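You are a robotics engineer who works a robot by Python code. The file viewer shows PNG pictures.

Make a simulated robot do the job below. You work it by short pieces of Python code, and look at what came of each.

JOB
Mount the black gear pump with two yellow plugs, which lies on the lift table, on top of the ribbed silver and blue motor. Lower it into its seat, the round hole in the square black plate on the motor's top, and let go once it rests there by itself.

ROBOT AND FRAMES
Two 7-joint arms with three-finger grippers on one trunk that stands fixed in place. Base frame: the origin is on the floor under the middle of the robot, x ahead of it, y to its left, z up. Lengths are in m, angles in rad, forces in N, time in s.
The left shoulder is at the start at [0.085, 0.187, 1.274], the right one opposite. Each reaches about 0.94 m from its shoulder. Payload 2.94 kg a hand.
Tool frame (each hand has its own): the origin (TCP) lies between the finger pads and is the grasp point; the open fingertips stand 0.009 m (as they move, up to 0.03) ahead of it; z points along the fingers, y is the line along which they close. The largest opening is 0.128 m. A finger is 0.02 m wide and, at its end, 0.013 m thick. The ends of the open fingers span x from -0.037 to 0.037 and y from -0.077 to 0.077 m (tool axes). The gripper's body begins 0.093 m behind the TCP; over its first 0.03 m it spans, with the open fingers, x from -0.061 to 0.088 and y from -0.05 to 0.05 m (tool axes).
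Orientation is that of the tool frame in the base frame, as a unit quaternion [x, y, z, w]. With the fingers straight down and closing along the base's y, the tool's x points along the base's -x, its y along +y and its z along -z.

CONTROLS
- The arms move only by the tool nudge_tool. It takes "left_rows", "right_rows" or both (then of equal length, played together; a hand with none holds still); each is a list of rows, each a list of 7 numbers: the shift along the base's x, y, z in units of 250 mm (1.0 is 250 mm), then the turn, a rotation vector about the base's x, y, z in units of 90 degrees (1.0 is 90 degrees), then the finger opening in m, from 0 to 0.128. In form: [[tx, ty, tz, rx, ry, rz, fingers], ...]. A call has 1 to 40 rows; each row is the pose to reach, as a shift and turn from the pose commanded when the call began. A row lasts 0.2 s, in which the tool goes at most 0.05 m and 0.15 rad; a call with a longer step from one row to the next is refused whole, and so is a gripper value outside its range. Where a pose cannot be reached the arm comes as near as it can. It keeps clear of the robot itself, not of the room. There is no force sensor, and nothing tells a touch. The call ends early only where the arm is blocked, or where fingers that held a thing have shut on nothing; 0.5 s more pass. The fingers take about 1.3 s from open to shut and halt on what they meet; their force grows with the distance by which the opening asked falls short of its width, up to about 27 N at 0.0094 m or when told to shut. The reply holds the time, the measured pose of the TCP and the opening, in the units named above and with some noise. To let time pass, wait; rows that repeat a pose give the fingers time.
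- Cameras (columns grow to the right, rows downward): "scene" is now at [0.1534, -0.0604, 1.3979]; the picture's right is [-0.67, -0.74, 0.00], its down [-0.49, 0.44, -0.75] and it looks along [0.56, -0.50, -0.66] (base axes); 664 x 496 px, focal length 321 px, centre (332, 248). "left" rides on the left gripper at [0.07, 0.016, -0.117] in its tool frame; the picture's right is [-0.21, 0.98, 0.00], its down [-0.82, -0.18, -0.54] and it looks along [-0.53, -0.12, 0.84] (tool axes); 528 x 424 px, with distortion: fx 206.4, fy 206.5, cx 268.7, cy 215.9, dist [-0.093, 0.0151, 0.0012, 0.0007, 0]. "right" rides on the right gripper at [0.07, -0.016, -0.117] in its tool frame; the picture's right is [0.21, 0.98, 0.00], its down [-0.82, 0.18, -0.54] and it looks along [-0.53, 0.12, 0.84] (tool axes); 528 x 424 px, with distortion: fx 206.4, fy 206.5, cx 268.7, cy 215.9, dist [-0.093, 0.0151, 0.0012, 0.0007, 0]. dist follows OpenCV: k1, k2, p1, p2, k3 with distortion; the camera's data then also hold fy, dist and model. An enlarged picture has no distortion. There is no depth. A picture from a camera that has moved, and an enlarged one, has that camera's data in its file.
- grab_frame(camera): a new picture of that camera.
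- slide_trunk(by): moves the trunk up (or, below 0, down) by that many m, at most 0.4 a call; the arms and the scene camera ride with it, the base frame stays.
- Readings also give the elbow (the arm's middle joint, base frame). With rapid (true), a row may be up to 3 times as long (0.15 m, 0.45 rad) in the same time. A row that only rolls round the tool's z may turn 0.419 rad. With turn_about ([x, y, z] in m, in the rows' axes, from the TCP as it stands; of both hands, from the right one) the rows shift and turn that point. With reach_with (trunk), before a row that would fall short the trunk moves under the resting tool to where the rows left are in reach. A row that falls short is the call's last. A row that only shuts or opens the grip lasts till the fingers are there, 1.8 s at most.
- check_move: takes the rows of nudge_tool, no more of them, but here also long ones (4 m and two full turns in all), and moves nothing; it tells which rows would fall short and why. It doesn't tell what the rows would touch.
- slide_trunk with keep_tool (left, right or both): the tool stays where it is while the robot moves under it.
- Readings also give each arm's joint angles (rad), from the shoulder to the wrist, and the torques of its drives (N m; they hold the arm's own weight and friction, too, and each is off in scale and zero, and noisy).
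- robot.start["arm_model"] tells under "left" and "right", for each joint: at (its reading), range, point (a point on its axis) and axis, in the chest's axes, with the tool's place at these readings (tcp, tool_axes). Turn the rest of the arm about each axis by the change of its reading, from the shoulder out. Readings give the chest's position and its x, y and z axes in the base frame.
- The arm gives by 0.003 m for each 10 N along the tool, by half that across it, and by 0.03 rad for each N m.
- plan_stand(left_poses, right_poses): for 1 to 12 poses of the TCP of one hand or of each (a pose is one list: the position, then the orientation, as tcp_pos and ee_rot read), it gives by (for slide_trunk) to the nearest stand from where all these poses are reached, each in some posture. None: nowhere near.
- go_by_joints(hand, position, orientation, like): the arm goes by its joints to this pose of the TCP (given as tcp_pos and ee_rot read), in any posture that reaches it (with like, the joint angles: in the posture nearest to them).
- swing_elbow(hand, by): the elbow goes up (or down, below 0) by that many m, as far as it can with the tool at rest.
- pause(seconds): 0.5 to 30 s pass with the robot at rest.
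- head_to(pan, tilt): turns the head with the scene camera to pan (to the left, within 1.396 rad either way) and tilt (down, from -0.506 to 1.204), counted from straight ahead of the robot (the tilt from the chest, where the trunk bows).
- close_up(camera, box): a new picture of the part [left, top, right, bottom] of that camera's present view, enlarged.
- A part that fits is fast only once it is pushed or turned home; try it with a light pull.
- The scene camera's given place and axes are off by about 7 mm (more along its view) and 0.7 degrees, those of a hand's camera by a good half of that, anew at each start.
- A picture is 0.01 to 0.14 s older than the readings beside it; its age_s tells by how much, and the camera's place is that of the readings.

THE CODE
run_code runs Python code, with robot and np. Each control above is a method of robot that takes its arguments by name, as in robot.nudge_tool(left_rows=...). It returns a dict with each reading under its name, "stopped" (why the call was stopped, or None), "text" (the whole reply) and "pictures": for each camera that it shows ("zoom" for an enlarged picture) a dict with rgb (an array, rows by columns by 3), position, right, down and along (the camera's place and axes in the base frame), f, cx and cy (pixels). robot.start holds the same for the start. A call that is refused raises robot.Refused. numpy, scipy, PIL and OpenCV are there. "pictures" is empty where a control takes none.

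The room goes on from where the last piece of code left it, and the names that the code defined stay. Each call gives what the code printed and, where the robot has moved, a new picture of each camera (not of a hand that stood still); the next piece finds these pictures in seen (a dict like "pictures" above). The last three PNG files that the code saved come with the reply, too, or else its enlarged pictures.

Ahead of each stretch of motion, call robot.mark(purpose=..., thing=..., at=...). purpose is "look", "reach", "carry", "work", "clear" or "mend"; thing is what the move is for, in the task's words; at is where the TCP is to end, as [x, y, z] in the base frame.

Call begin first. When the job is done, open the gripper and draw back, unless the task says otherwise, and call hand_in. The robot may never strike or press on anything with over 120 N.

Request:
begin()

```text
The code runs in /workdir/runs/start0.
time: 0.0
left_tcp_pos: [0.5318, -0.0741, 1.392]
left_ee_rot: [0.001, 1.0, 0.001, 0.0]
left_opening: 0.1278
left_joint angles: [2.505, 0.635, -1.201, 1.108, -1.134, 2.011, -1.969]
left_joint torques: [22.02, 7.39, 6.01, -3.15, -0.49, -0.03, -0.13]
left_elbow: [0.3918, 0.1891, 1.4742]
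right_tcp_pos: [0.2304, -0.3429, 1.4331]
right_ee_rot: [-0.001, 1.0, 0.0, 0.0]
right_opening: 0.1278
right_joint angles: [2.676, 0.18, 1.047, 1.934, 0.553, 2.011, 1.117]
right_joint torques: [13.67, 1.52, -4.97, -7.67, -0.02, -0.05, -0.1]
right_elbow: [0.3437, -0.071, 1.506]
trunk travel left (down, up): [-0.458, 0.089]
chest position: [0.0407, -0.0006, 1.2513]
chest axes: [[0.9185, 0.0, -0.3954], [0.0, 1.0, 0.0], [0.3954, 0.0, 0.9185]]
head pan, tilt: [-0.733, 0.719]
at 0 s; pictures: scene, right, left
```

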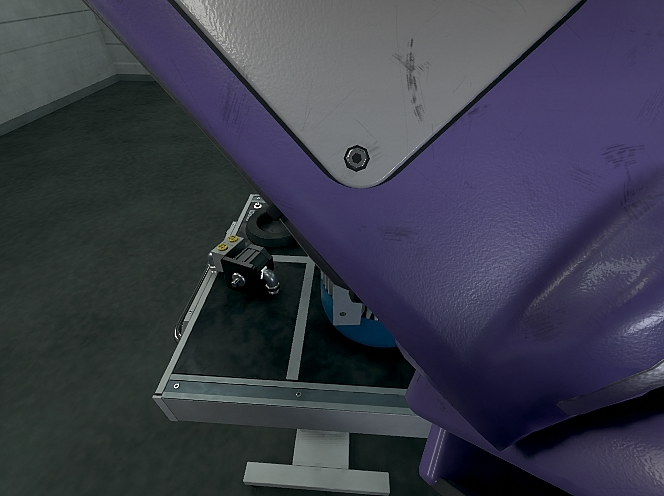

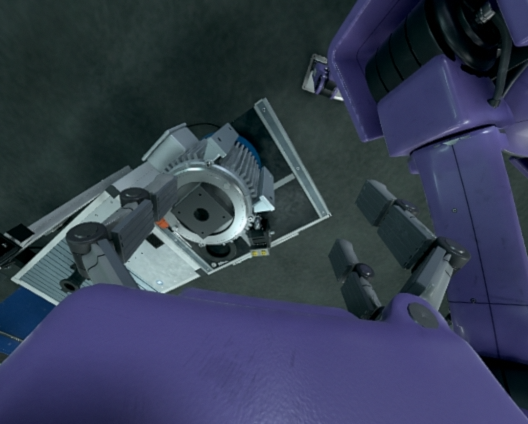

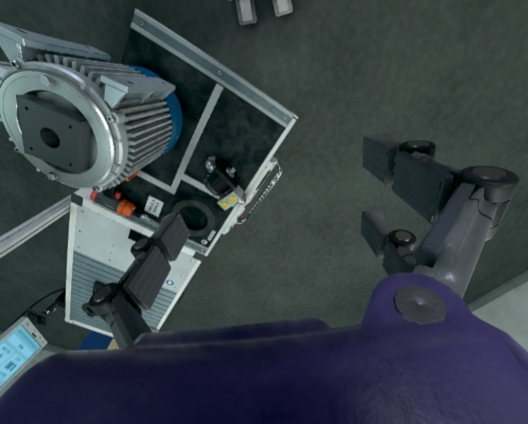

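```python
import json
s=robot.start
print(s.keys())
for k,v in s['pictures'].items():
    print(k,{a:(np.round(b,4).tolist() if a!='rgb' and not isinstance(b,str) else (b.shape if a=='rgb' else b)) for a,b in v.items()})
print(s['arm_model'])
r1=robot.close_up(camera='scene',box=[190,200,320,320])
r2=robot.close_up(camera='left',box=[180,140,270,220])
r3=robot.close_up(camera='right',box=[155,155,290,270])
for r in (r1,r2,r3):
    print(r['pictures'].keys())
    v=r['pictures']['zoom']
    print({a:(np.round(b,4).tolist() if a!='rgb' and not isinstance(b,str) else (b.shape if a=='rgb' else b)) for a,b in v.items()})
```

```text
dict_keys(['stopped', 'text', 'time', 'left_tcp_pos', 'left_ee_rot', 'left_opening', 'left_joint angles', 'left_joint torques', 'left_elbow', 'right_tcp_pos', 'right_ee_rot', 'right_opening', 'right_joint angles', 'right_joint torques', 'right_elbow', 'trunk travel left (down, up)', 'chest position', 'chest axes', 'head pan, tilt', 'pictures', 'arm_model'])
scene {'position': [0.1534, -0.0604, 1.3979], 'right': [-0.6685, -0.7437, 0.0], 'down': [-0.4896, 0.44, -0.7528], 'along': [0.5599, -0.5032, -0.6583], 'f': 320.9, 'cx': 332.0, 'cy': 248.0, 'age_s': 0.027, 'rgb': (496, 664, 3)}
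right {'position': [0.16, -0.3598, 1.5505], 'right': [-0.2145, 0.9767, -0.0002], 'down': [0.8209, 0.1804, 0.5417], 'along': [0.5291, 0.1161, -0.8405], 'f': 206.4, 'cx': 268.7, 'cy': 215.9, 'fy': 206.5, 'dist': [-0.093, 0.0151, 0.0012, 0.0007, 0.0], 'model': 'radial', 'age_s': 0.043, 'rgb': (424, 528, 3)}
left {'position': [0.4613, -0.0594, 1.5082], 'right': [0.2141, 0.9768, -0.0009], 'down': [0.8216, -0.1796, 0.5411], 'along': [0.5284, -0.1166, -0.8409], 'f': 206.4, 'cx': 268.7, 'cy': 215.9, 'fy': 206.5, 'dist': [-0.093, 0.0151, 0.0012, 0.0007, 0.0], 'model': 'radial', 'age_s': 0.028, 'rgb': (424, 528, 3)}
{'left': {'at': [2.50367, 0.63565, -1.20026, 1.10776, -1.13359, 2.00992, -1.96908], 'range': [[-1.15192, 2.96706], [-0.40143, 2.56563], [-2.56563, 2.56563], [0.03491, 2.51327], [-2.86234, 2.86234], [-2.00713, 2.00713], [-3.00197, 3.00197]], 'point': [[0.02, 0.1256, 0.0], [0.0329, 0.1871, 0.0371], [0.0942, 0.197, 0.1269], [0.2341, 0.1895, 0.342], [0.268, 0.116, 0.4194], [0.3033, -0.0746, 0.5404], [0.325, -0.0746, 0.4899]], 'axis': [[0.0, -0.9553, -0.2955], [-0.8034, -0.176, 0.5689], [-0.5623, -0.0906, -0.822], [0.8199, -0.1908, -0.5398], [-0.1545, 0.8341, -0.5295], [0.8466, 0.3881, 0.3643], [-0.3953, 0.0002, 0.9185]], 'slides': [False, False, False, False, False, False, False], 'tcp': [0.3974, -0.0746, 0.3218], 'tool_axes': [[-0.9185, -0.0002, -0.3953], [-0.0001, 1.0, -0.0002], [0.3953, -0.0002, -0.9185]]}, 'right': {'at': [2.67542, 0.17907, 1.0472, 1.93313, 0.55397, 2.00992, 1.11788], 'range': [[-1.15192, 2.96706], [-0.40143, 2.56563], [-2.56563, 2.56563], [0.03491, 2.51327], [-2.86234, 2.86234], [-2.00713, 2.00713], [-3.00197, 3.00197]], 'point': [[0.02, -0.1256, 0.0], [0.0297, -0.1865, 0.039], [0.0784, -0.1453, 0.1276], [0.1796, -0.072, 0.3518], [0.131, -0.1565, 0.4069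], [0.0095, -0.3424, 0.4604], [0.0312, -0.3424, 0.4099]], 'axis': [[0.0, -0.9553, 0.2955], [0.8933, -0.1328, -0.4294], [0.4461, 0.3772, 0.8116], [0.8007, -0.5733, -0.1737], [-0.5319, -0.8138, 0.234], [0.8259, -0.4376, 0.3556], [0.3954, -0.0001, -0.9185]], 'slides': [False, False, False, False, False, False, False], 'tcp': [0.1036, -0.3425, 0.2418], 'tool_axes': [[-0.9185, 0.0, -0.3954], [0.0, 1.0, -0.0001], [0.3954, -0.0001, -0.9185]]}}
dict_keys(['zoom'])
{'position': [0.1534, -0.0604, 1.3979], 'right': [-0.6685, -0.7437, 0.0], 'down': [-0.4896, 0.44, -0.7528], 'along': [0.5599, -0.5032, -0.6583], 'f': 1326.2, 'cx': 650.3, 'cy': 198.4, 'age_s': 0.027, 'rgb': (496, 664, 3)}
dict_keys(['zoom'])
{'position': [0.4613, -0.0594, 1.5082], 'right': [0.2141, 0.9768, -0.0009], 'down': [0.8216, -0.1796, 0.5411], 'along': [0.5284, -0.1166, -0.8409], 'f': 1063.0, 'cx': 496.8, 'cy': 403.5, 'age_s': 0.028, 'rgb': (425, 528, 3)}
dict_keys(['zoom'])
{'position': [0.16, -0.3598, 1.5505], 'right': [-0.2145, 0.9767, -0.0002], 'down': [0.8209, 0.1804, 0.5417], 'along': [0.5291, 0.1161, -0.8405], 'f': 735.0, 'cx': 436.2, 'cy': 225.8, 'age_s': 0.043, 'rgb': (425, 528, 3)}
at 0 s; pictures: 002_zoom.png, 003_zoom.png, 004_zoom.png
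```

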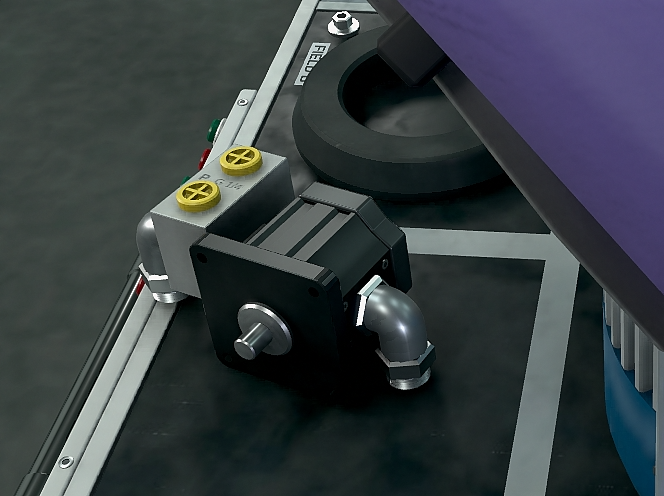

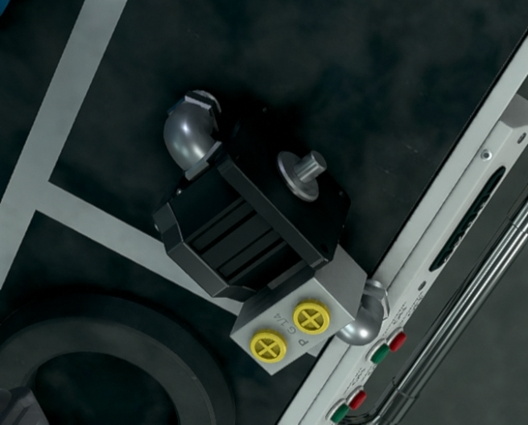

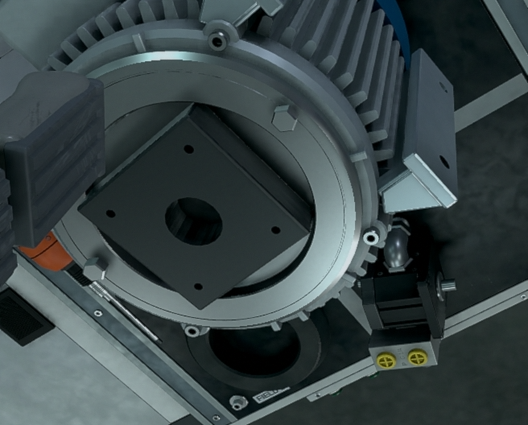

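```python
from PIL import Image
import cv2
def Z(cam,box):
    return robot.close_up(camera=cam,box=box)['pictures']['zoom']
def save(p,name,s=2,gamma=0.6):
    im=(255*(p['rgb']/255.)**gamma).astype(np.uint8)
    im=cv2.resize(im,None,fx=s,fy=s,interpolation=cv2.INTER_CUBIC)
    Image.fromarray(im).save(name)
def info(v):
    print({a:(np.round(b,4).tolist() if a!='rgb' and not isinstance(b,str) else (b.shape if a=='rgb' else b)) for a,b in v.items()})
PS=Z('scene',[195,222,302,302]); PL=Z('left',[186,148,266,213]); PR=Z('right',[222,200,302,265])
for p,n in ((PS,'ps'),(PL,'pl'),(PR,'pr')):
    info(p); save(p,n+'.png')
```

```text
{'position': [0.1534, -0.0604, 1.3979], 'right': [-0.6685, -0.7437, 0.0], 'down': [-0.4896, 0.44, -0.7528], 'along': [0.5599, -0.5032, -0.6583], 'f': 1989.3, 'cx': 849.7, 'cy': 161.2, 'age_s': 0.027, 'rgb': (496, 664, 3)}
{'position': [0.4613, -0.0594, 1.5082], 'right': [0.2141, 0.9768, -0.0009], 'down': [0.8216, -0.1796, 0.5411], 'along': [0.5284, -0.1166, -0.8409], 'f': 1311.1, 'cx': 542.6, 'cy': 443.2, 'age_s': 0.028, 'rgb': (425, 528, 3)}
{'position': [0.16, -0.3598, 1.5505], 'right': [-0.2145, 0.9767, -0.0002], 'down': [0.8209, 0.1804, 0.5417], 'along': [0.5291, 0.1161, -0.8405], 'f': 1338.2, 'cx': 307.9, 'cy': 103.7, 'age_s': 0.043, 'rgb': (425, 528, 3)}
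at 0 s; pictures: ps.png, pl.png, pr.png
```

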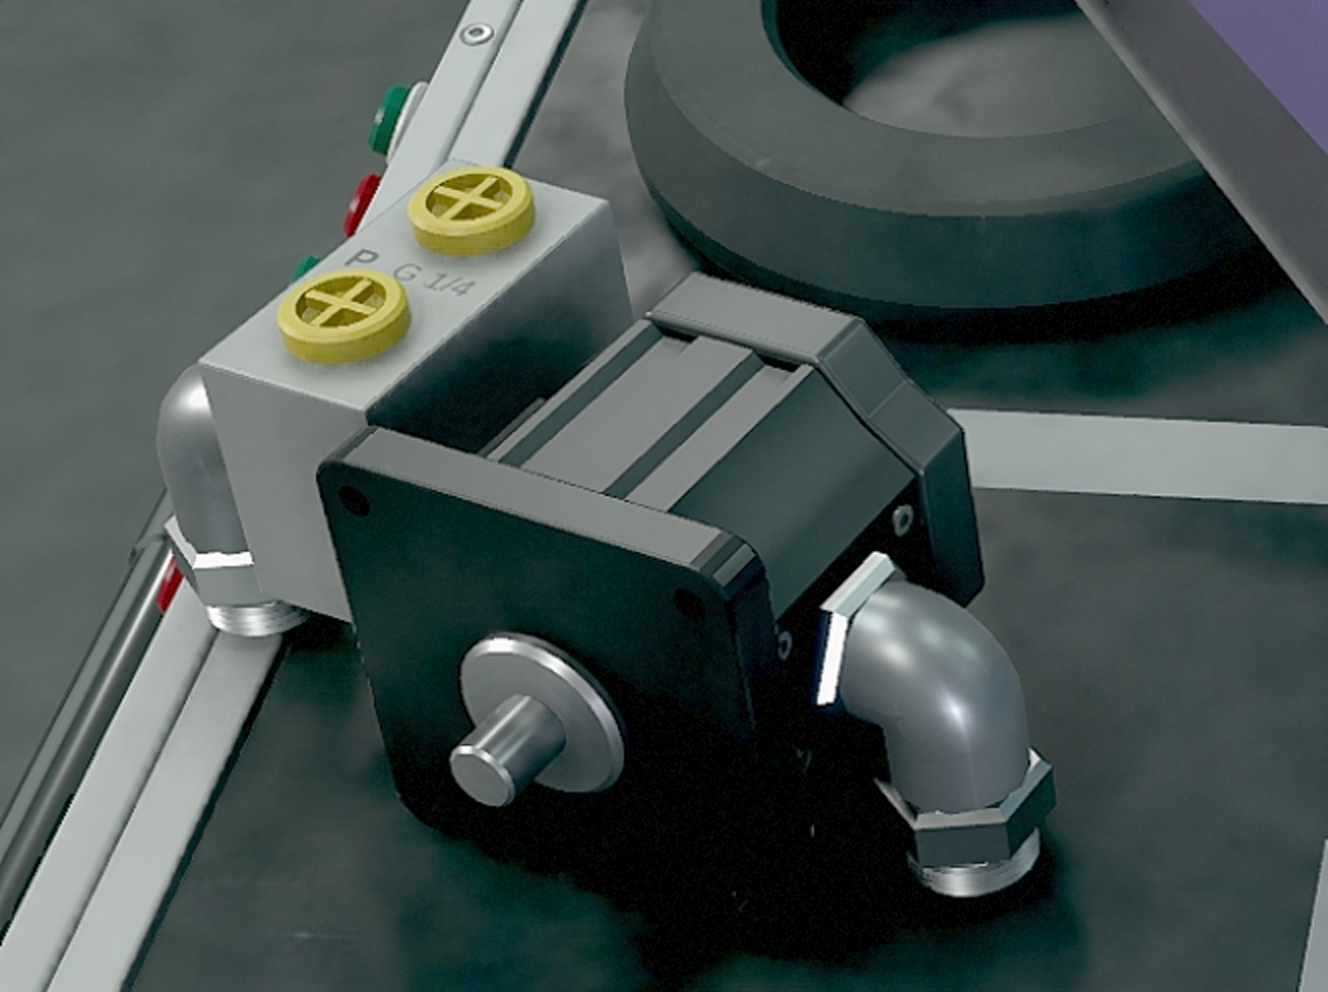

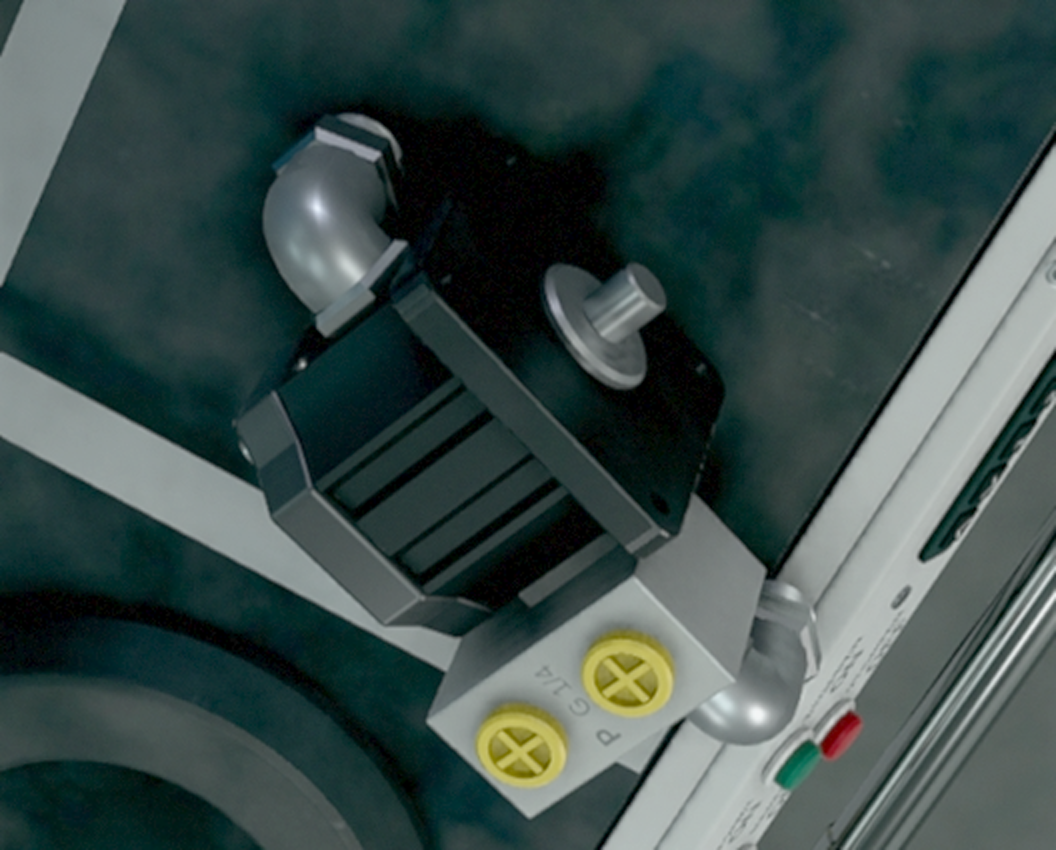

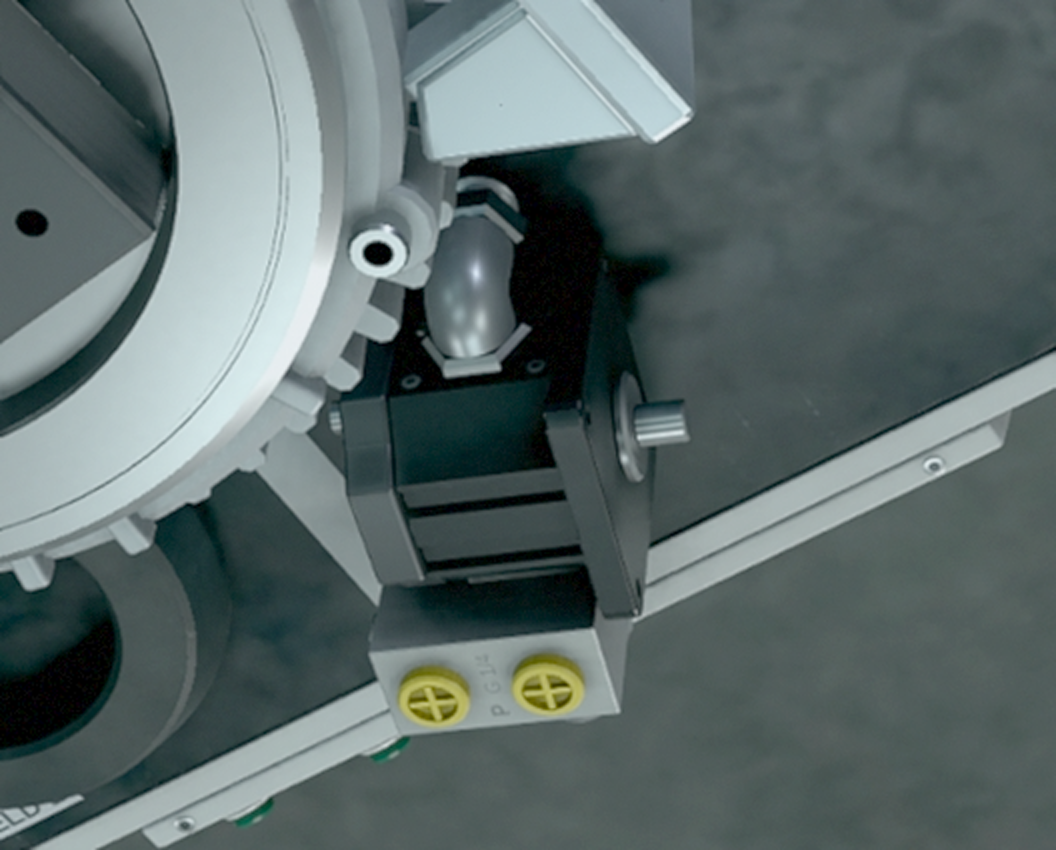

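```python
np.set_printoptions(precision=4,suppress=True,linewidth=150)
def ray(p,uv,s=2):
    u=(uv[0]+0.5)/s-0.5; v=(uv[1]+0.5)/s-0.5
    if 'dist' in p and p['dist'] is not None:
        K=np.array([[p['f'],0,p['cx']],[0,p['fy'],p['cy']],[0,0,1]])
        x,y=cv2.undistortPoints(np.array([[[u,v]]],float),K,np.array(p['dist']))[0,0]
    else:
        x=(u-p['cx'])/p['f']; y=(v-p['cy'])/p['f']
    d=np.array(p['along'])+x*np.array(p['right'])+y*np.array(p['down'])
    return np.array(p['position'],float),d/np.linalg.norm(d)
def tri(obs):
    A=np.zeros((3,3));b=np.zeros(3);R=[]
    for p,uv in obs:
        o,d=ray(p,uv);M=np.eye(3)-np.outer(d,d);A+=M;b+=M@o;R.append((o,M))
    X=np.linalg.solve(A,b)
    return X,np.array([np.linalg.norm(M@(X-o)) for o,M in R])
def proj(p,X,s=2):
    X=np.atleast_2d(X)-np.array(p['position'])
    z=X@np.array(p['along']);x=X@np.array(p['right'])/z;y=X@np.array(p['down'])/z
    fy=p['f']
    if p.get('dist') is not None:
        k1,k2,p1,p2,k3=p['dist'];r2=x*x+y*y;k=1+k1*r2+k2*r2*r2
        x,y=x*k+2*p1*x*y+p2*(r2+2*x*x),y*k+p1*(r2+2*y*y)+2*p2*x*y; fy=p['fy']
    return np.c_[(x*p['f']+p['cx']+.5)*s-.5,(y*fy+p['cy']+.5)*s-.5]
def onz(p,uv,z,s=2):
    o,d=ray(p,uv,s);return o+d*(z-o[2])/d[2]
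F={'plugA':((342,303),(629,680),(548,688)),'plugB':((470,199),(521,749),(434,701)),
'shaft':((479,776),(647,286),(686,421)),
'b_fi':((366,412),(636,574),(594,627)),'b_fo':((200,361),(735,682),(619,713)),
'b_ri':((608,202),(427,720),(370,652)),'b_ro':((451,158),(530,818),(400,735)),
'c_f1':((646,317),(425,596),(424,578)),'c_f2':((818,361),(315,487),(397,491)),
'c_r1':((695,272),(386,624),(381,583)),'c_r2':((861,319),(273,517),(352,495))}
for k,v in F.items():
    print(k,*tri(list(zip((PS,PL,PR),v))), tri(list(zip((PL,PR),v[1:])))[0])
ML=Z('left',[0,80,130,185]); MR=Z('right',[162,178,246,246])
for p,n in ((ML,'ml'),(MR,'mr')):
    info(p); save(p,n+'.png')
```

```text
plugA [ 0.7571 -0.2507  0.8978] [0.0019 0.0029 0.0014] [ 0.7587 -0.2499  0.8954]
plugB [ 0.7723 -0.2859  0.8955] [0.0016 0.0027 0.0018] [ 0.7734 -0.2853  0.8942]
shaft [ 0.6686 -0.223   0.8579] [0.0007 0.0031 0.0029] [ 0.6688 -0.2226  0.8577]
b_fi [ 0.7299 -0.2406  0.8945] [0.0017 0.0033 0.0022] [ 0.7311 -0.2399  0.8929]
b_fo [ 0.7663 -0.2246  0.8931] [0.0017 0.0029 0.0021] [ 0.7673 -0.2238  0.8921]
b_ri [ 0.7616 -0.3097  0.8887] [0.0012 0.0022 0.0019] [ 0.7622 -0.3092  0.8883]
b_ro [ 0.798  -0.2936  0.8868] [0.0016 0.0024 0.0018] [ 0.7989 -0.293   0.886 ]
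c_f1 [ 0.7269 -0.2977  0.8877] [0.0011 0.0024 0.0023] [ 0.7272 -0.2972  0.8878]
c_f2 [ 0.6896 -0.3131  0.892 ] [0.0019 0.0024 0.0024] [ 0.6901 -0.3122  0.8923]
c_r1 [ 0.7322 -0.3112  0.8878] [0.0018 0.0027 0.002 ] [ 0.7331 -0.3105  0.887 ]
c_r2 [ 0.6953 -0.3266  0.8911] [0.0016 0.002  0.0021] [ 0.6957 -0.3259  0.8916]
{'position': [0.4613, -0.0594, 1.5082], 'right': [0.2141, 0.9768, -0.0009], 'down': [0.8216, -0.1796, 0.5411], 'along': [0.5284, -0.1166, -0.8409], 'f': 641.2, 'cx': 979.8, 'cy': 511.4, 'age_s': 0.028, 'rgb': (425, 528, 3)}
{'position': [0.16, -0.3598, 1.5505], 'right': [-0.2145, 0.9767, -0.0002], 'down': [0.8209, 0.1804, 0.5417], 'along': [0.5291, 0.1161, -0.8405], 'f': 1249.3, 'cx': 665.6, 'cy': 237.5, 'age_s': 0.043, 'rgb': (425, 528, 3)}
at 0 s; pictures: ml.png, mr.png
```

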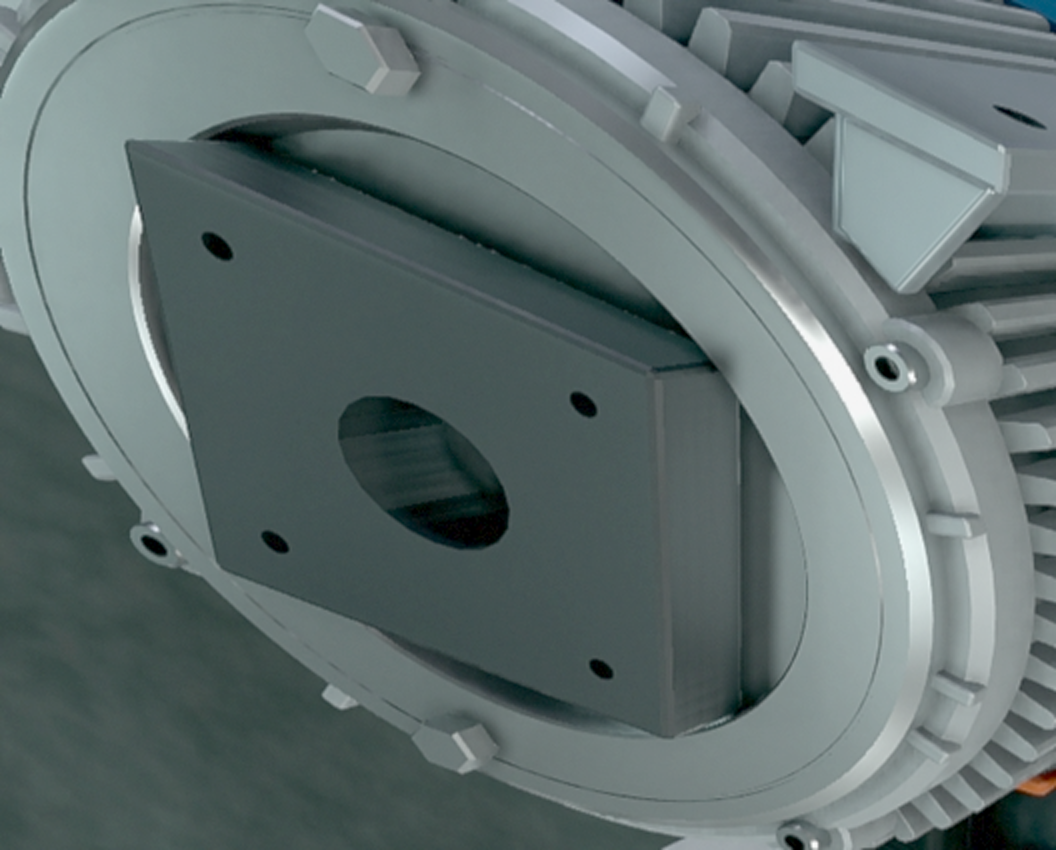

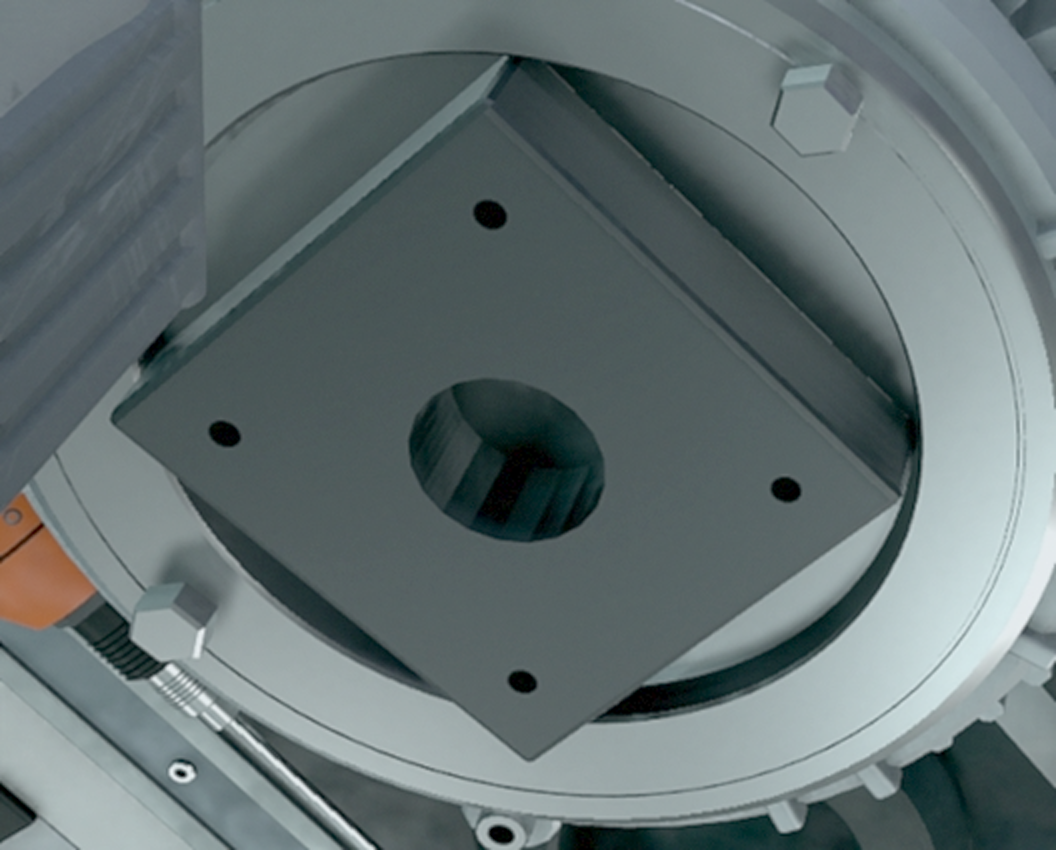

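```python
G={'h1':((217,246),(490,214)),'h2':((583,404),(786,489)),'h3':((601,669),(522,682)),'h4':((275,542),(225,434)),
'k1':((128,142),(487,103)),'k2':((655,375),(897,495)),'k3':((668,738),(528,760)),'k4':((218,565),(112,418)),
'bolt1':((345,47),(813,119)),'bolt2':((439,750),(166,636)),'scr':((793,838),(499,834))}
H={}
for k,v in G.items():
    H[k],e=tri(list(zip((ML,MR),v)));print(k,H[k],e)
hs=np.array([H['h%d'%i] for i in (1,2,3,4)]);print(hs.mean(0))
for i in range(4):
    d=hs[(i+1)%4]-hs[i];print(np.linalg.norm(d),np.degrees(np.arctan2(d[1],d[0])))
zt=hs[:,2].mean()
for p,pts in ((MR,[(409,440),(490,378),(605,478),(525,542)]),(ML,[(339,430),(375,396),(509,512),(472,549)])):
    print(np.array([onz(p,q,zt) for q in pts])-hs.mean(0))
a=Z('left',[40,0,330,260]); b=Z('right',[130,90,350,290]); c=Z('scene',[140,180,440,440])
save(a,'a.png');save(b,'b.png');save(c,'c.png')
```

```text
h1 [ 0.3839 -0.4602  1.1589] [0.0011 0.0011]
h2 [ 0.4308 -0.4041  1.1578] [0.0013 0.0013]
h3 [ 0.4882 -0.4509  1.1576] [0.0008 0.0008]
h4 [ 0.4411 -0.5068  1.1587] [0.0005 0.0005]
k1 [ 0.363  -0.4616  1.1584] [0.0011 0.0011]
k2 [ 0.429  -0.3837  1.1558] [0.0014 0.0014]
k3 [ 0.5094 -0.4492  1.1561] [0.0007 0.0007]
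k4 [ 0.4425 -0.5274  1.1581] [0.0004 0.0004]
bolt1 [ 0.3575 -0.4075  1.1501] [0.0019 0.0019]
bolt2 [ 0.4985 -0.5226  1.1505] [0. 0.]
scr [ 0.5495 -0.4589  1.1353] [0.0013 0.0013]
[ 0.436  -0.4555  1.1583]
0.07311872551223686 50.11391352874173
0.07404893974283677 -39.1948950597967
0.07314532386935978 -130.14078916468276
0.0737236965849786 140.7873271417258
[[-0.0001 -0.0186  0.    ]
 [-0.0168 -0.0045  0.    ]
 [ 0.0006  0.0173  0.    ]
 [ 0.0185  0.0034  0.    ]]
[[-0.014  -0.0111  0.    ]
 [-0.0185  0.0044  0.    ]
 [ 0.0116  0.0148  0.    ]
 [ 0.0173 -0.0022  0.    ]]
at 0 s; pictures: a.png, b.png, c.png
```

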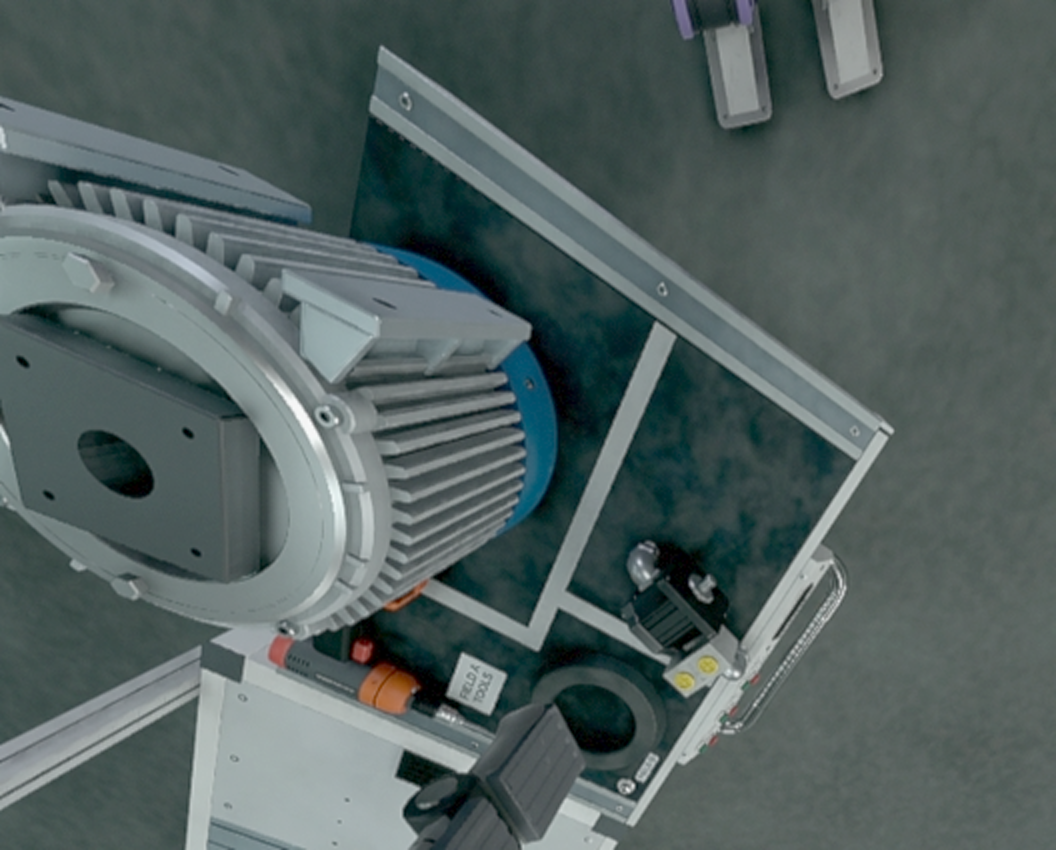

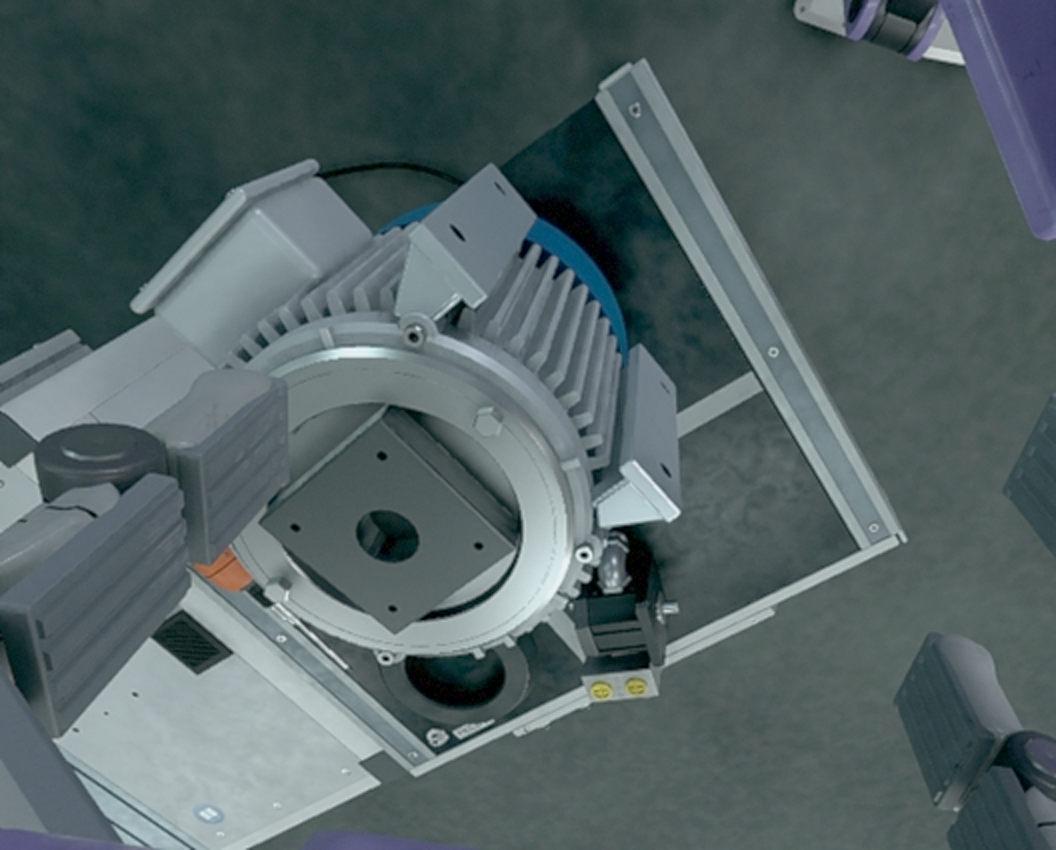

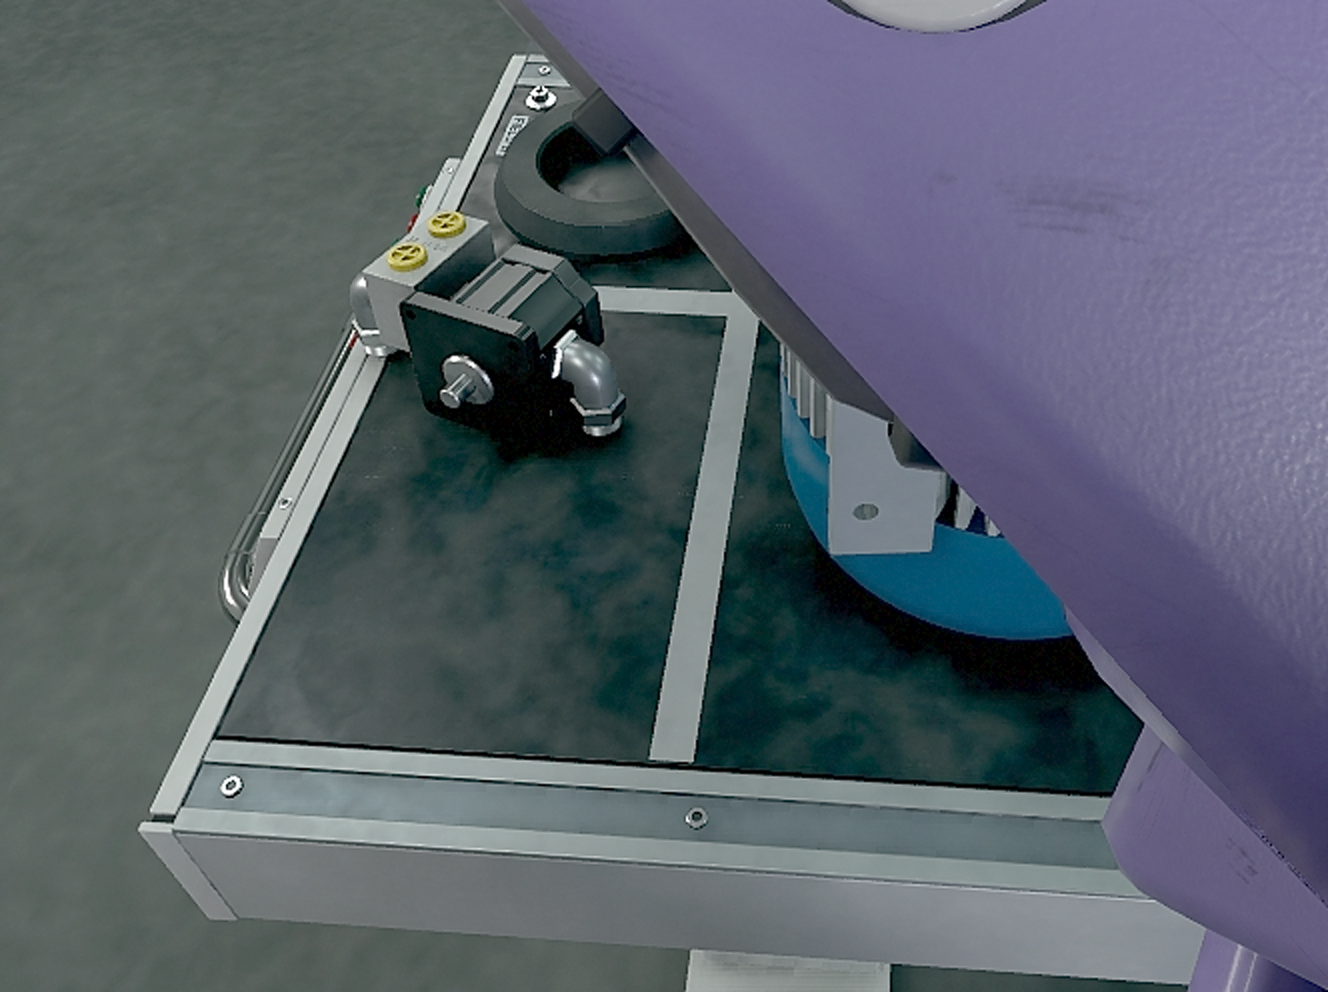

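```python
def ZA(cam,box,n=6):
    ps=[Z(cam,box) for i in range(n)]
    p=dict(ps[0]);p['rgb']=np.mean([q['rgb'].astype(float) for q in ps],0)
    for k in ('position','right','down','along'): p[k]=np.mean([q[k] for q in ps],0)
    return p
PS=ZA('scene',[195,222,302,302]); PL=ZA('left',[186,148,266,213]); PR=ZA('right',[222,200,302,265])
for p,n in ((PS,'ps'),(PL,'pl'),(PR,'pr')):
    info(p); save(p,n+'.png',gamma=0.42)
```

```text
{'position': [0.1534, -0.0604, 1.3979], 'right': [-0.6685, -0.7437, 0.0], 'down': [-0.4896, 0.44, -0.7528], 'along': [0.5599, -0.5032, -0.6583], 'f': 1989.3, 'cx': 849.7, 'cy': 161.2, 'age_s': 0.027, 'rgb': (496, 664, 3)}
{'position': [0.4613, -0.0594, 1.5082], 'right': [0.2141, 0.9768, -0.0009], 'down': [0.8216, -0.1796, 0.5411], 'along': [0.5284, -0.1166, -0.8409], 'f': 1311.1, 'cx': 542.6, 'cy': 443.2, 'age_s': 0.028, 'rgb': (425, 528, 3)}
{'position': [0.16, -0.3598, 1.5505], 'right': [-0.2145, 0.9767, -0.0002], 'down': [0.8209, 0.1804, 0.5417], 'along': [0.5291, 0.1161, -0.8405], 'f': 1338.2, 'cx': 307.9, 'cy': 103.7, 'age_s': 0.043, 'rgb': (425, 528, 3)}
at 0 s; pictures: ps.png, pl.png, pr.png
```

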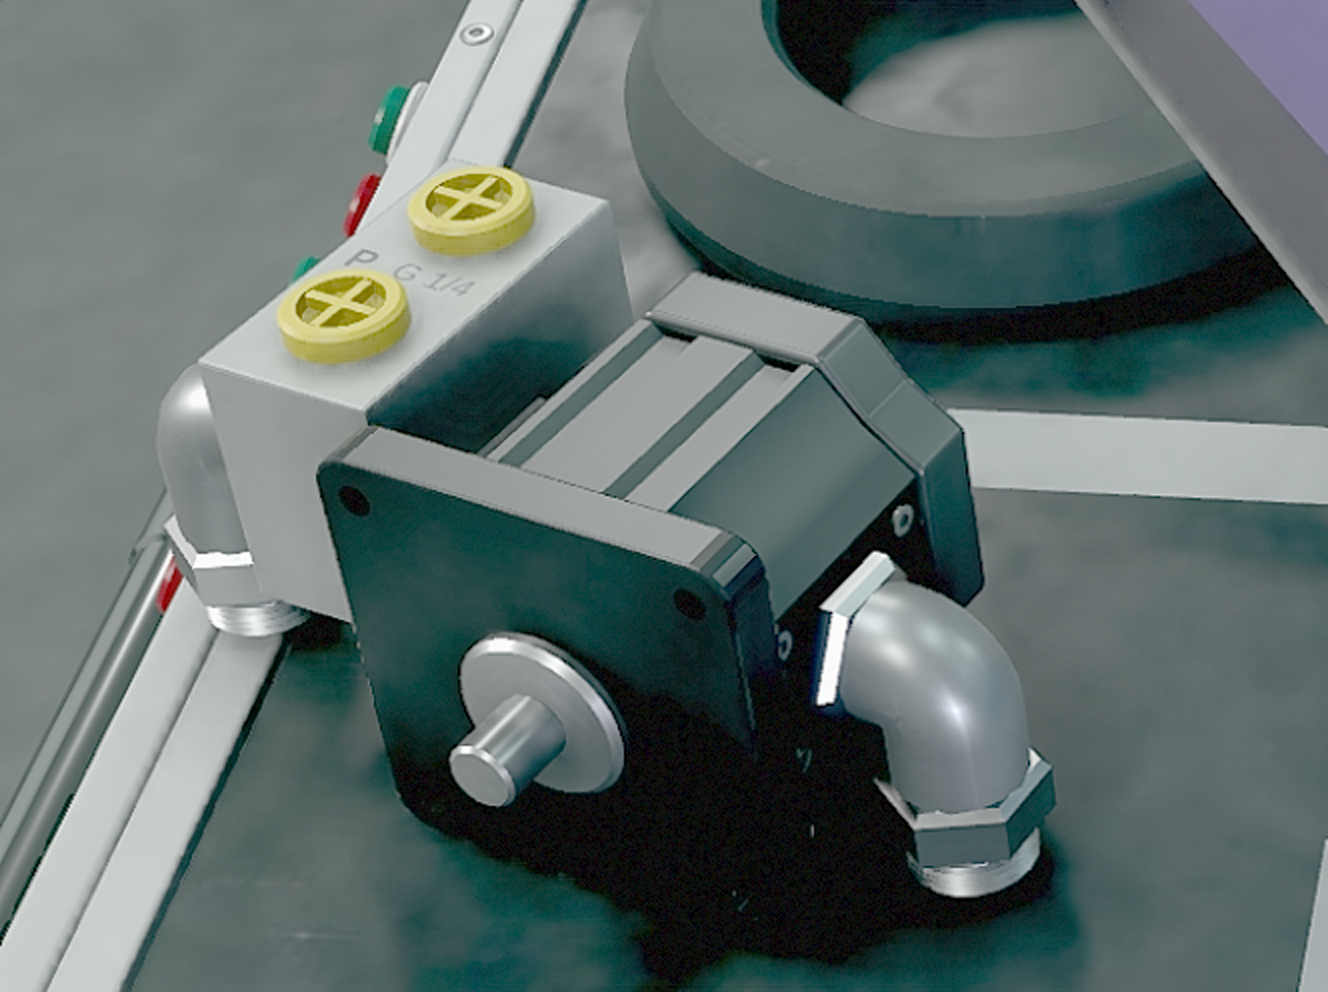

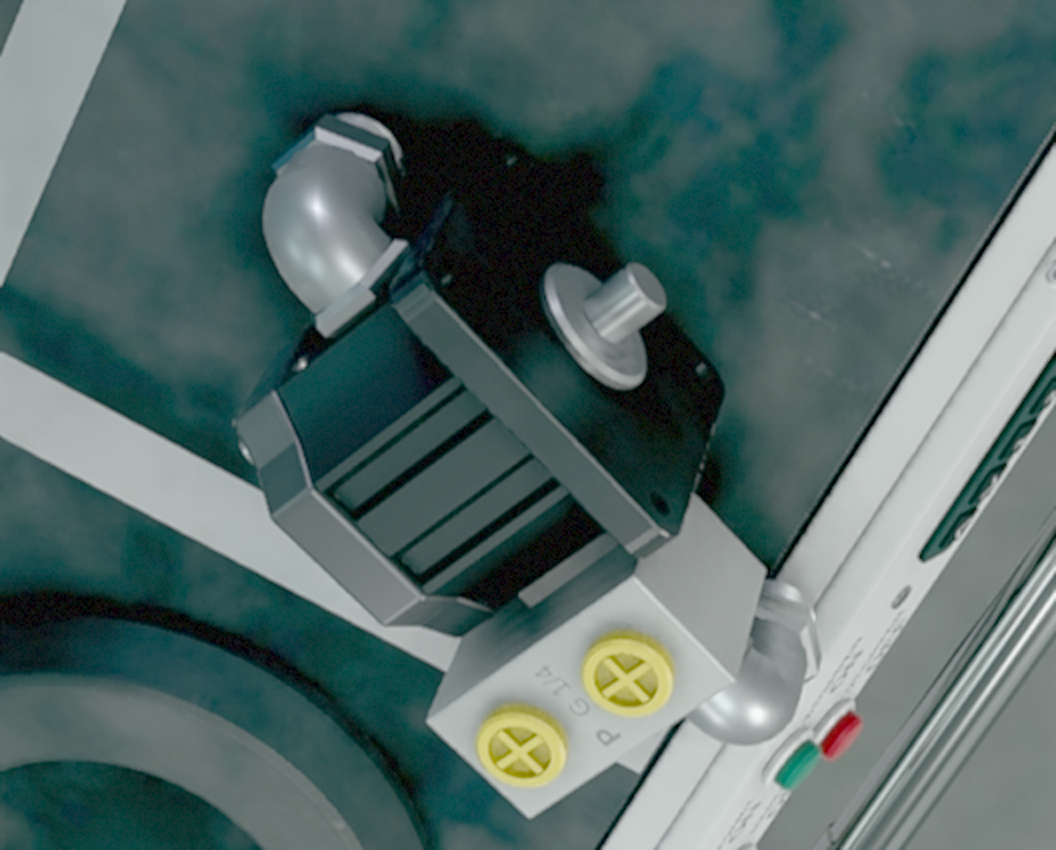

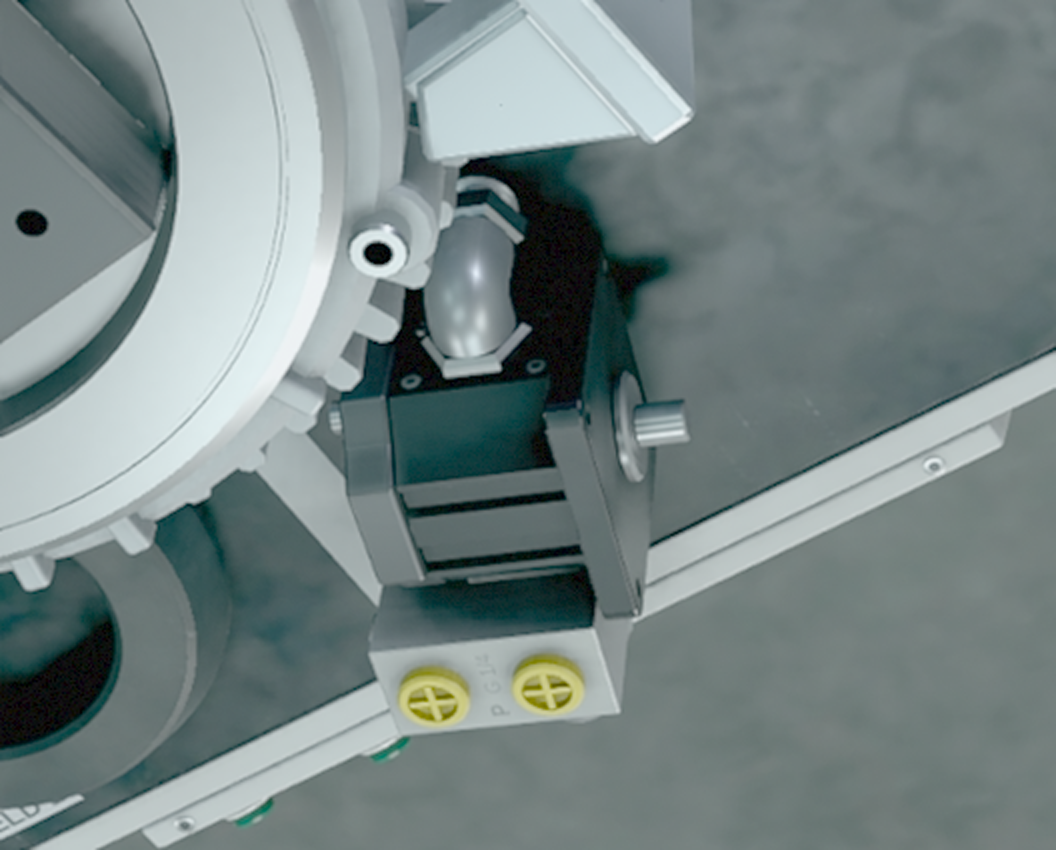

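```python
from scipy.optimize import least_squares
from scipy.spatial.transform import Rotation as Ro
def corr(p,c):
    q=dict(p);M=np.c_[p['right'],p['down'],p['along']]
    U,_,Vt=np.linalg.svd(M);M=U@Vt
    q['position']=np.array(p['position'])+M@c[:3]
    M=M@Ro.from_rotvec(c[3:]).as_matrix()
    q['right'],q['down'],q['along']=M.T
    return q
TA,TB,TC=a,b,c
names=['bx0','bx1','by0','by1','bz','bzb','cw','cy0','cy1','cz','h','sy','px','py0','py1','pz','cx2','cz2','scx','scy0','scy1','scz']
init=[.046,.086,-.015,-.091,.04,-.04,.02,-.066,-.081,.04,.0368,.022,.066,-.034,-.072,.044,.043,.02,.04,-.02,-.06,.015]
def pumppts(d):
    return {'plugA':(d['px'],d['py0'],d['pz']),'plugB':(d['px'],d['py1'],d['pz']),'shaft':(0,d['sy'],0),
    'b_fi':(d['bx0'],d['by0'],d['bz']),'b_fo':(d['bx1'],d['by0'],d['bz']),'b_ri':(d['bx0'],d['by1'],d['bz']),'b_ro':(d['bx1'],d['by1'],d['bz']),
    'b_fob':(d['bx1'],d['by0'],d['bzb']),
    'c_f1':(d['cw'],d['cy0'],d['cz']),'c_f2':(-d['cw'],d['cy0'],d['cz']),'c_r1':(d['cw'],d['cy1'],d['cz']),'c_r2':(-d['cw'],d['cy1'],d['cz']),
    'c_f3':(-d['cx2'],d['cy0'],d['cz2']),'c_r3':(-d['cx2'],d['cy1'],d['cz2']),'c_r4':(-d['cx2'],d['cy1'],-d['cz2']),
    'sc0':(-d['scx'],d['scy0'],d['scz']),'sc1':(-d['scx'],d['scy1'],d['scz']),
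    'f1':(d['h'],0,d['h']),'f2':(-d['h'],0,d['h']),'f3':(d['h'],0,-d['h'])}
F.update({'b_fob':((258,589),(766,569),None),'c_f3':((921,473),(276,391),(386,396)),'c_r3':((963,432),(236,422),(342,402)),'c_r4':((985,582),None,None),
'sc0':((783,645),None,(535,366)),'sc1':((902,520),(300,364),(410,381)),'f1':((353,500),(659,502),None),'f2':((688,603),None,None)})
F['plugA']=((342,303),(629,680),(548,688))
free={k:[('left',ML,v[0]),('right',MR,v[1])] for k,v in G.items() if k[0]!='k'}
free.update({'riv1':[('scene',PS,(476,33)),('right',PR,(184,824))],
'riv2':[('scene',TC,(286,503)),('right',PR,(934,465))],
'riv3':[('scene',TC,(231,786)),('left',TA,(855,431)),('right',TB,(874,527))],
'riv4':[('scene',TC,(697,817)),('left',TA,(662,289)),('right',TB,(773,352))],
'riv5':[('left',TA,(405,101)),('right',TB,(635,110))],
'tape1':[('scene',TC,(649,760)),('left',TA,(677,336)),('right',TB,(763,389))],
'tape2':[('scene',TC,(693,763)),('left',TA,(657,321)),('right',TB,(753,371))],
'tape3':[('scene',TC,(727,316)),('left',TA,(566,590))],
'scr2':[('left',ML,(886,369)),('right',PR,(377,253))]})
fk=list(free)
cams=['scene','left','right']
R0=np.c_[[.92,.39,-.06],[-.39,.91,.07],[0,0,0]];R0[:,2]=np.cross(R0[:,0],R0[:,1])
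x0=np.r_[np.zeros(18),[.678,-.243,.856],Ro.from_matrix(R0).as_rotvec(),init,np.concatenate([tri([(p,uv) for c,p,uv in free[k]])[0] for k in fk])]
def unpack(x):
    C=dict(zip(cams,x[:18].reshape(3,6)));d=dict(zip(names,x[24:24+len(names)]))
    return C,x[18:21],Ro.from_rotvec(x[21:24]).as_matrix(),d,dict(zip(fk,x[24+len(names):].reshape(-1,3)))
def res(x):
    C,t,R,d,fp=unpack(x);r=[]
    for c in cams:
        k=1 if c=='scene' else .6
        r+=list(C[c][:3]/(0.004*k))+list(C[c][3:]/(0.007*k))
    P=pumppts(d);pc=[corr(p,C[c]) for p,c in zip((PS,PL,PR),cams)]
    for k,v in F.items():
        for p,uv in zip(pc,v):
            if uv: r+=list((proj(p,t+R@P[k])[0]-uv)/1.5)
    for k in fk:
        for c,p,uv in free[k]: r+=list((proj(corr(p,C[c]),fp[k])[0]-uv)/1.5)
    zs=[fp[k][2] for k in('h1','h2','h3','h4')];r+=list((zs-np.mean(zs))/.0002)
    zs=[fp[k][2] for k in('riv3','riv4','riv5')];r+=list((zs-np.mean(zs))/.0003)
    zs=[fp[k][2] for k in('tape1','tape2','tape3')];r+=list((zs-np.mean(zs))/.0003)
    r.append((fp['riv1'][2]-fp['riv2'][2])/.0003)
    return np.array(r)
sol=least_squares(res,x0,loss='soft_l1',x_scale=.01)
C,tP,RP,D,FP=unpack(sol.x)
print(np.sqrt(np.mean(sol.fun**2)),np.abs(sol.fun).max());print(C);print(tP,RP);print({k:round(v,4) for k,v in D.items()});print(FP)
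cov=np.linalg.inv(sol.jac.T@sol.jac);print(np.sqrt(np.diag(cov))[:24+len(names)])
GL=Z('left',[330,100,528,340]);GR=Z('right',[300,160,500,340]);GT=Z('right',[40,150,210,310])
save(GL,'a.png');save(GR,'b.png');save(GT,'c.png')
```

```text
0.6434399419917007 2.3302940590920116
{'scene': array([-0.0019,  0.0009, -0.0006,  0.0035, -0.0016, -0.0072]), 'left': array([-0.0027,  0.0003,  0.0042, -0.0009,  0.001 ,  0.0017]), 'right': array([ 0.002 ,  0.0002, -0.0028,  0.0013,  0.0021, -0.0014])}
[ 0.6759 -0.2402  0.8592] [[ 0.9068 -0.4162  0.0667]
 [ 0.4199  0.9057 -0.0573]
 [-0.0366  0.0799  0.9961]]
{'bx0': np.float64(0.0464), 'bx1': np.float64(0.0856), 'by0': np.float64(-0.0169), 'by1': np.float64(-0.0927), 'bz': np.float64(0.0423), 'bzb': np.float64(-0.014), 'cw': np.float64(0.0194), 'cy0': np.float64(-0.0667), 'cy1': np.float64(-0.0817), 'cz': np.float64(0.0397), 'h': np.float64(0.0366), 'sy': np.float64(0.0213), 'px': np.float64(0.0659), 'py0': np.float64(-0.0363), 'py1': np.float64(-0.075), 'pz': np.float64(0.0485), 'cx2': np.float64(0.0401), 'cz2': np.float64(0.0192), 'scx': np.float64(0.0401), 'scy0': np.float64(-0.019), 'scy1': np.float64(-0.0594), 'scz': np.float64(0.0133)}
{'h1': array([ 0.3856, -0.4597,  1.1564]), 'h2': array([ 0.4323, -0.4028,  1.1564]), 'h3': array([ 0.4895, -0.4494,  1.1564]), 'h4': array([ 0.4427, -0.5062,  1.1564]), 'bolt1': array([ 0.3591, -0.4069,  1.1477]), 'bolt2': array([ 0.4997, -0.5214,  1.149 ]), 'scr': array([ 0.5508, -0.4572,  1.1349]), 'riv1': array([ 0.9363, -0.3558,  0.811 ]), 'riv2': array([ 0.7042, -0.1222,  0.811 ]), 'riv3': array([ 0.5559, -0.0314,  0.8107]), 'riv4': array([ 0.3931, -0.1927,  0.8107]), 'riv5': array([ 0.2235, -0.3609,  0.8107]), 'tape1': array([ 0.4315, -0.1917,  0.8112]), 'tape2': array([ 0.4157, -0.2069,  0.8112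]), 'tape3': array([ 0.6569, -0.418 ,  0.8112]), 'scr2': array([ 0.4402, -0.3412,  1.1347])}
[0.0029 0.0031 0.0029 0.0037 0.0038 0.0036 0.0032 0.0021 0.0032 0.003  0.0031 0.0031 0.0028 0.002  0.0032 0.0028 0.0034 0.003  0.0055 0.0033 0.0085
 0.0055 0.0061 0.0044 0.0008 0.0012 0.0006 0.0014 0.0008 0.0009 0.0003 0.0009 0.0011 0.0006 0.0005 0.0005 0.001  0.0008 0.0012 0.0009 0.0005 0.0004
 0.0007 0.0006 0.001  0.0007]
at 0 s; pictures: a.png, b.png, c.png
```

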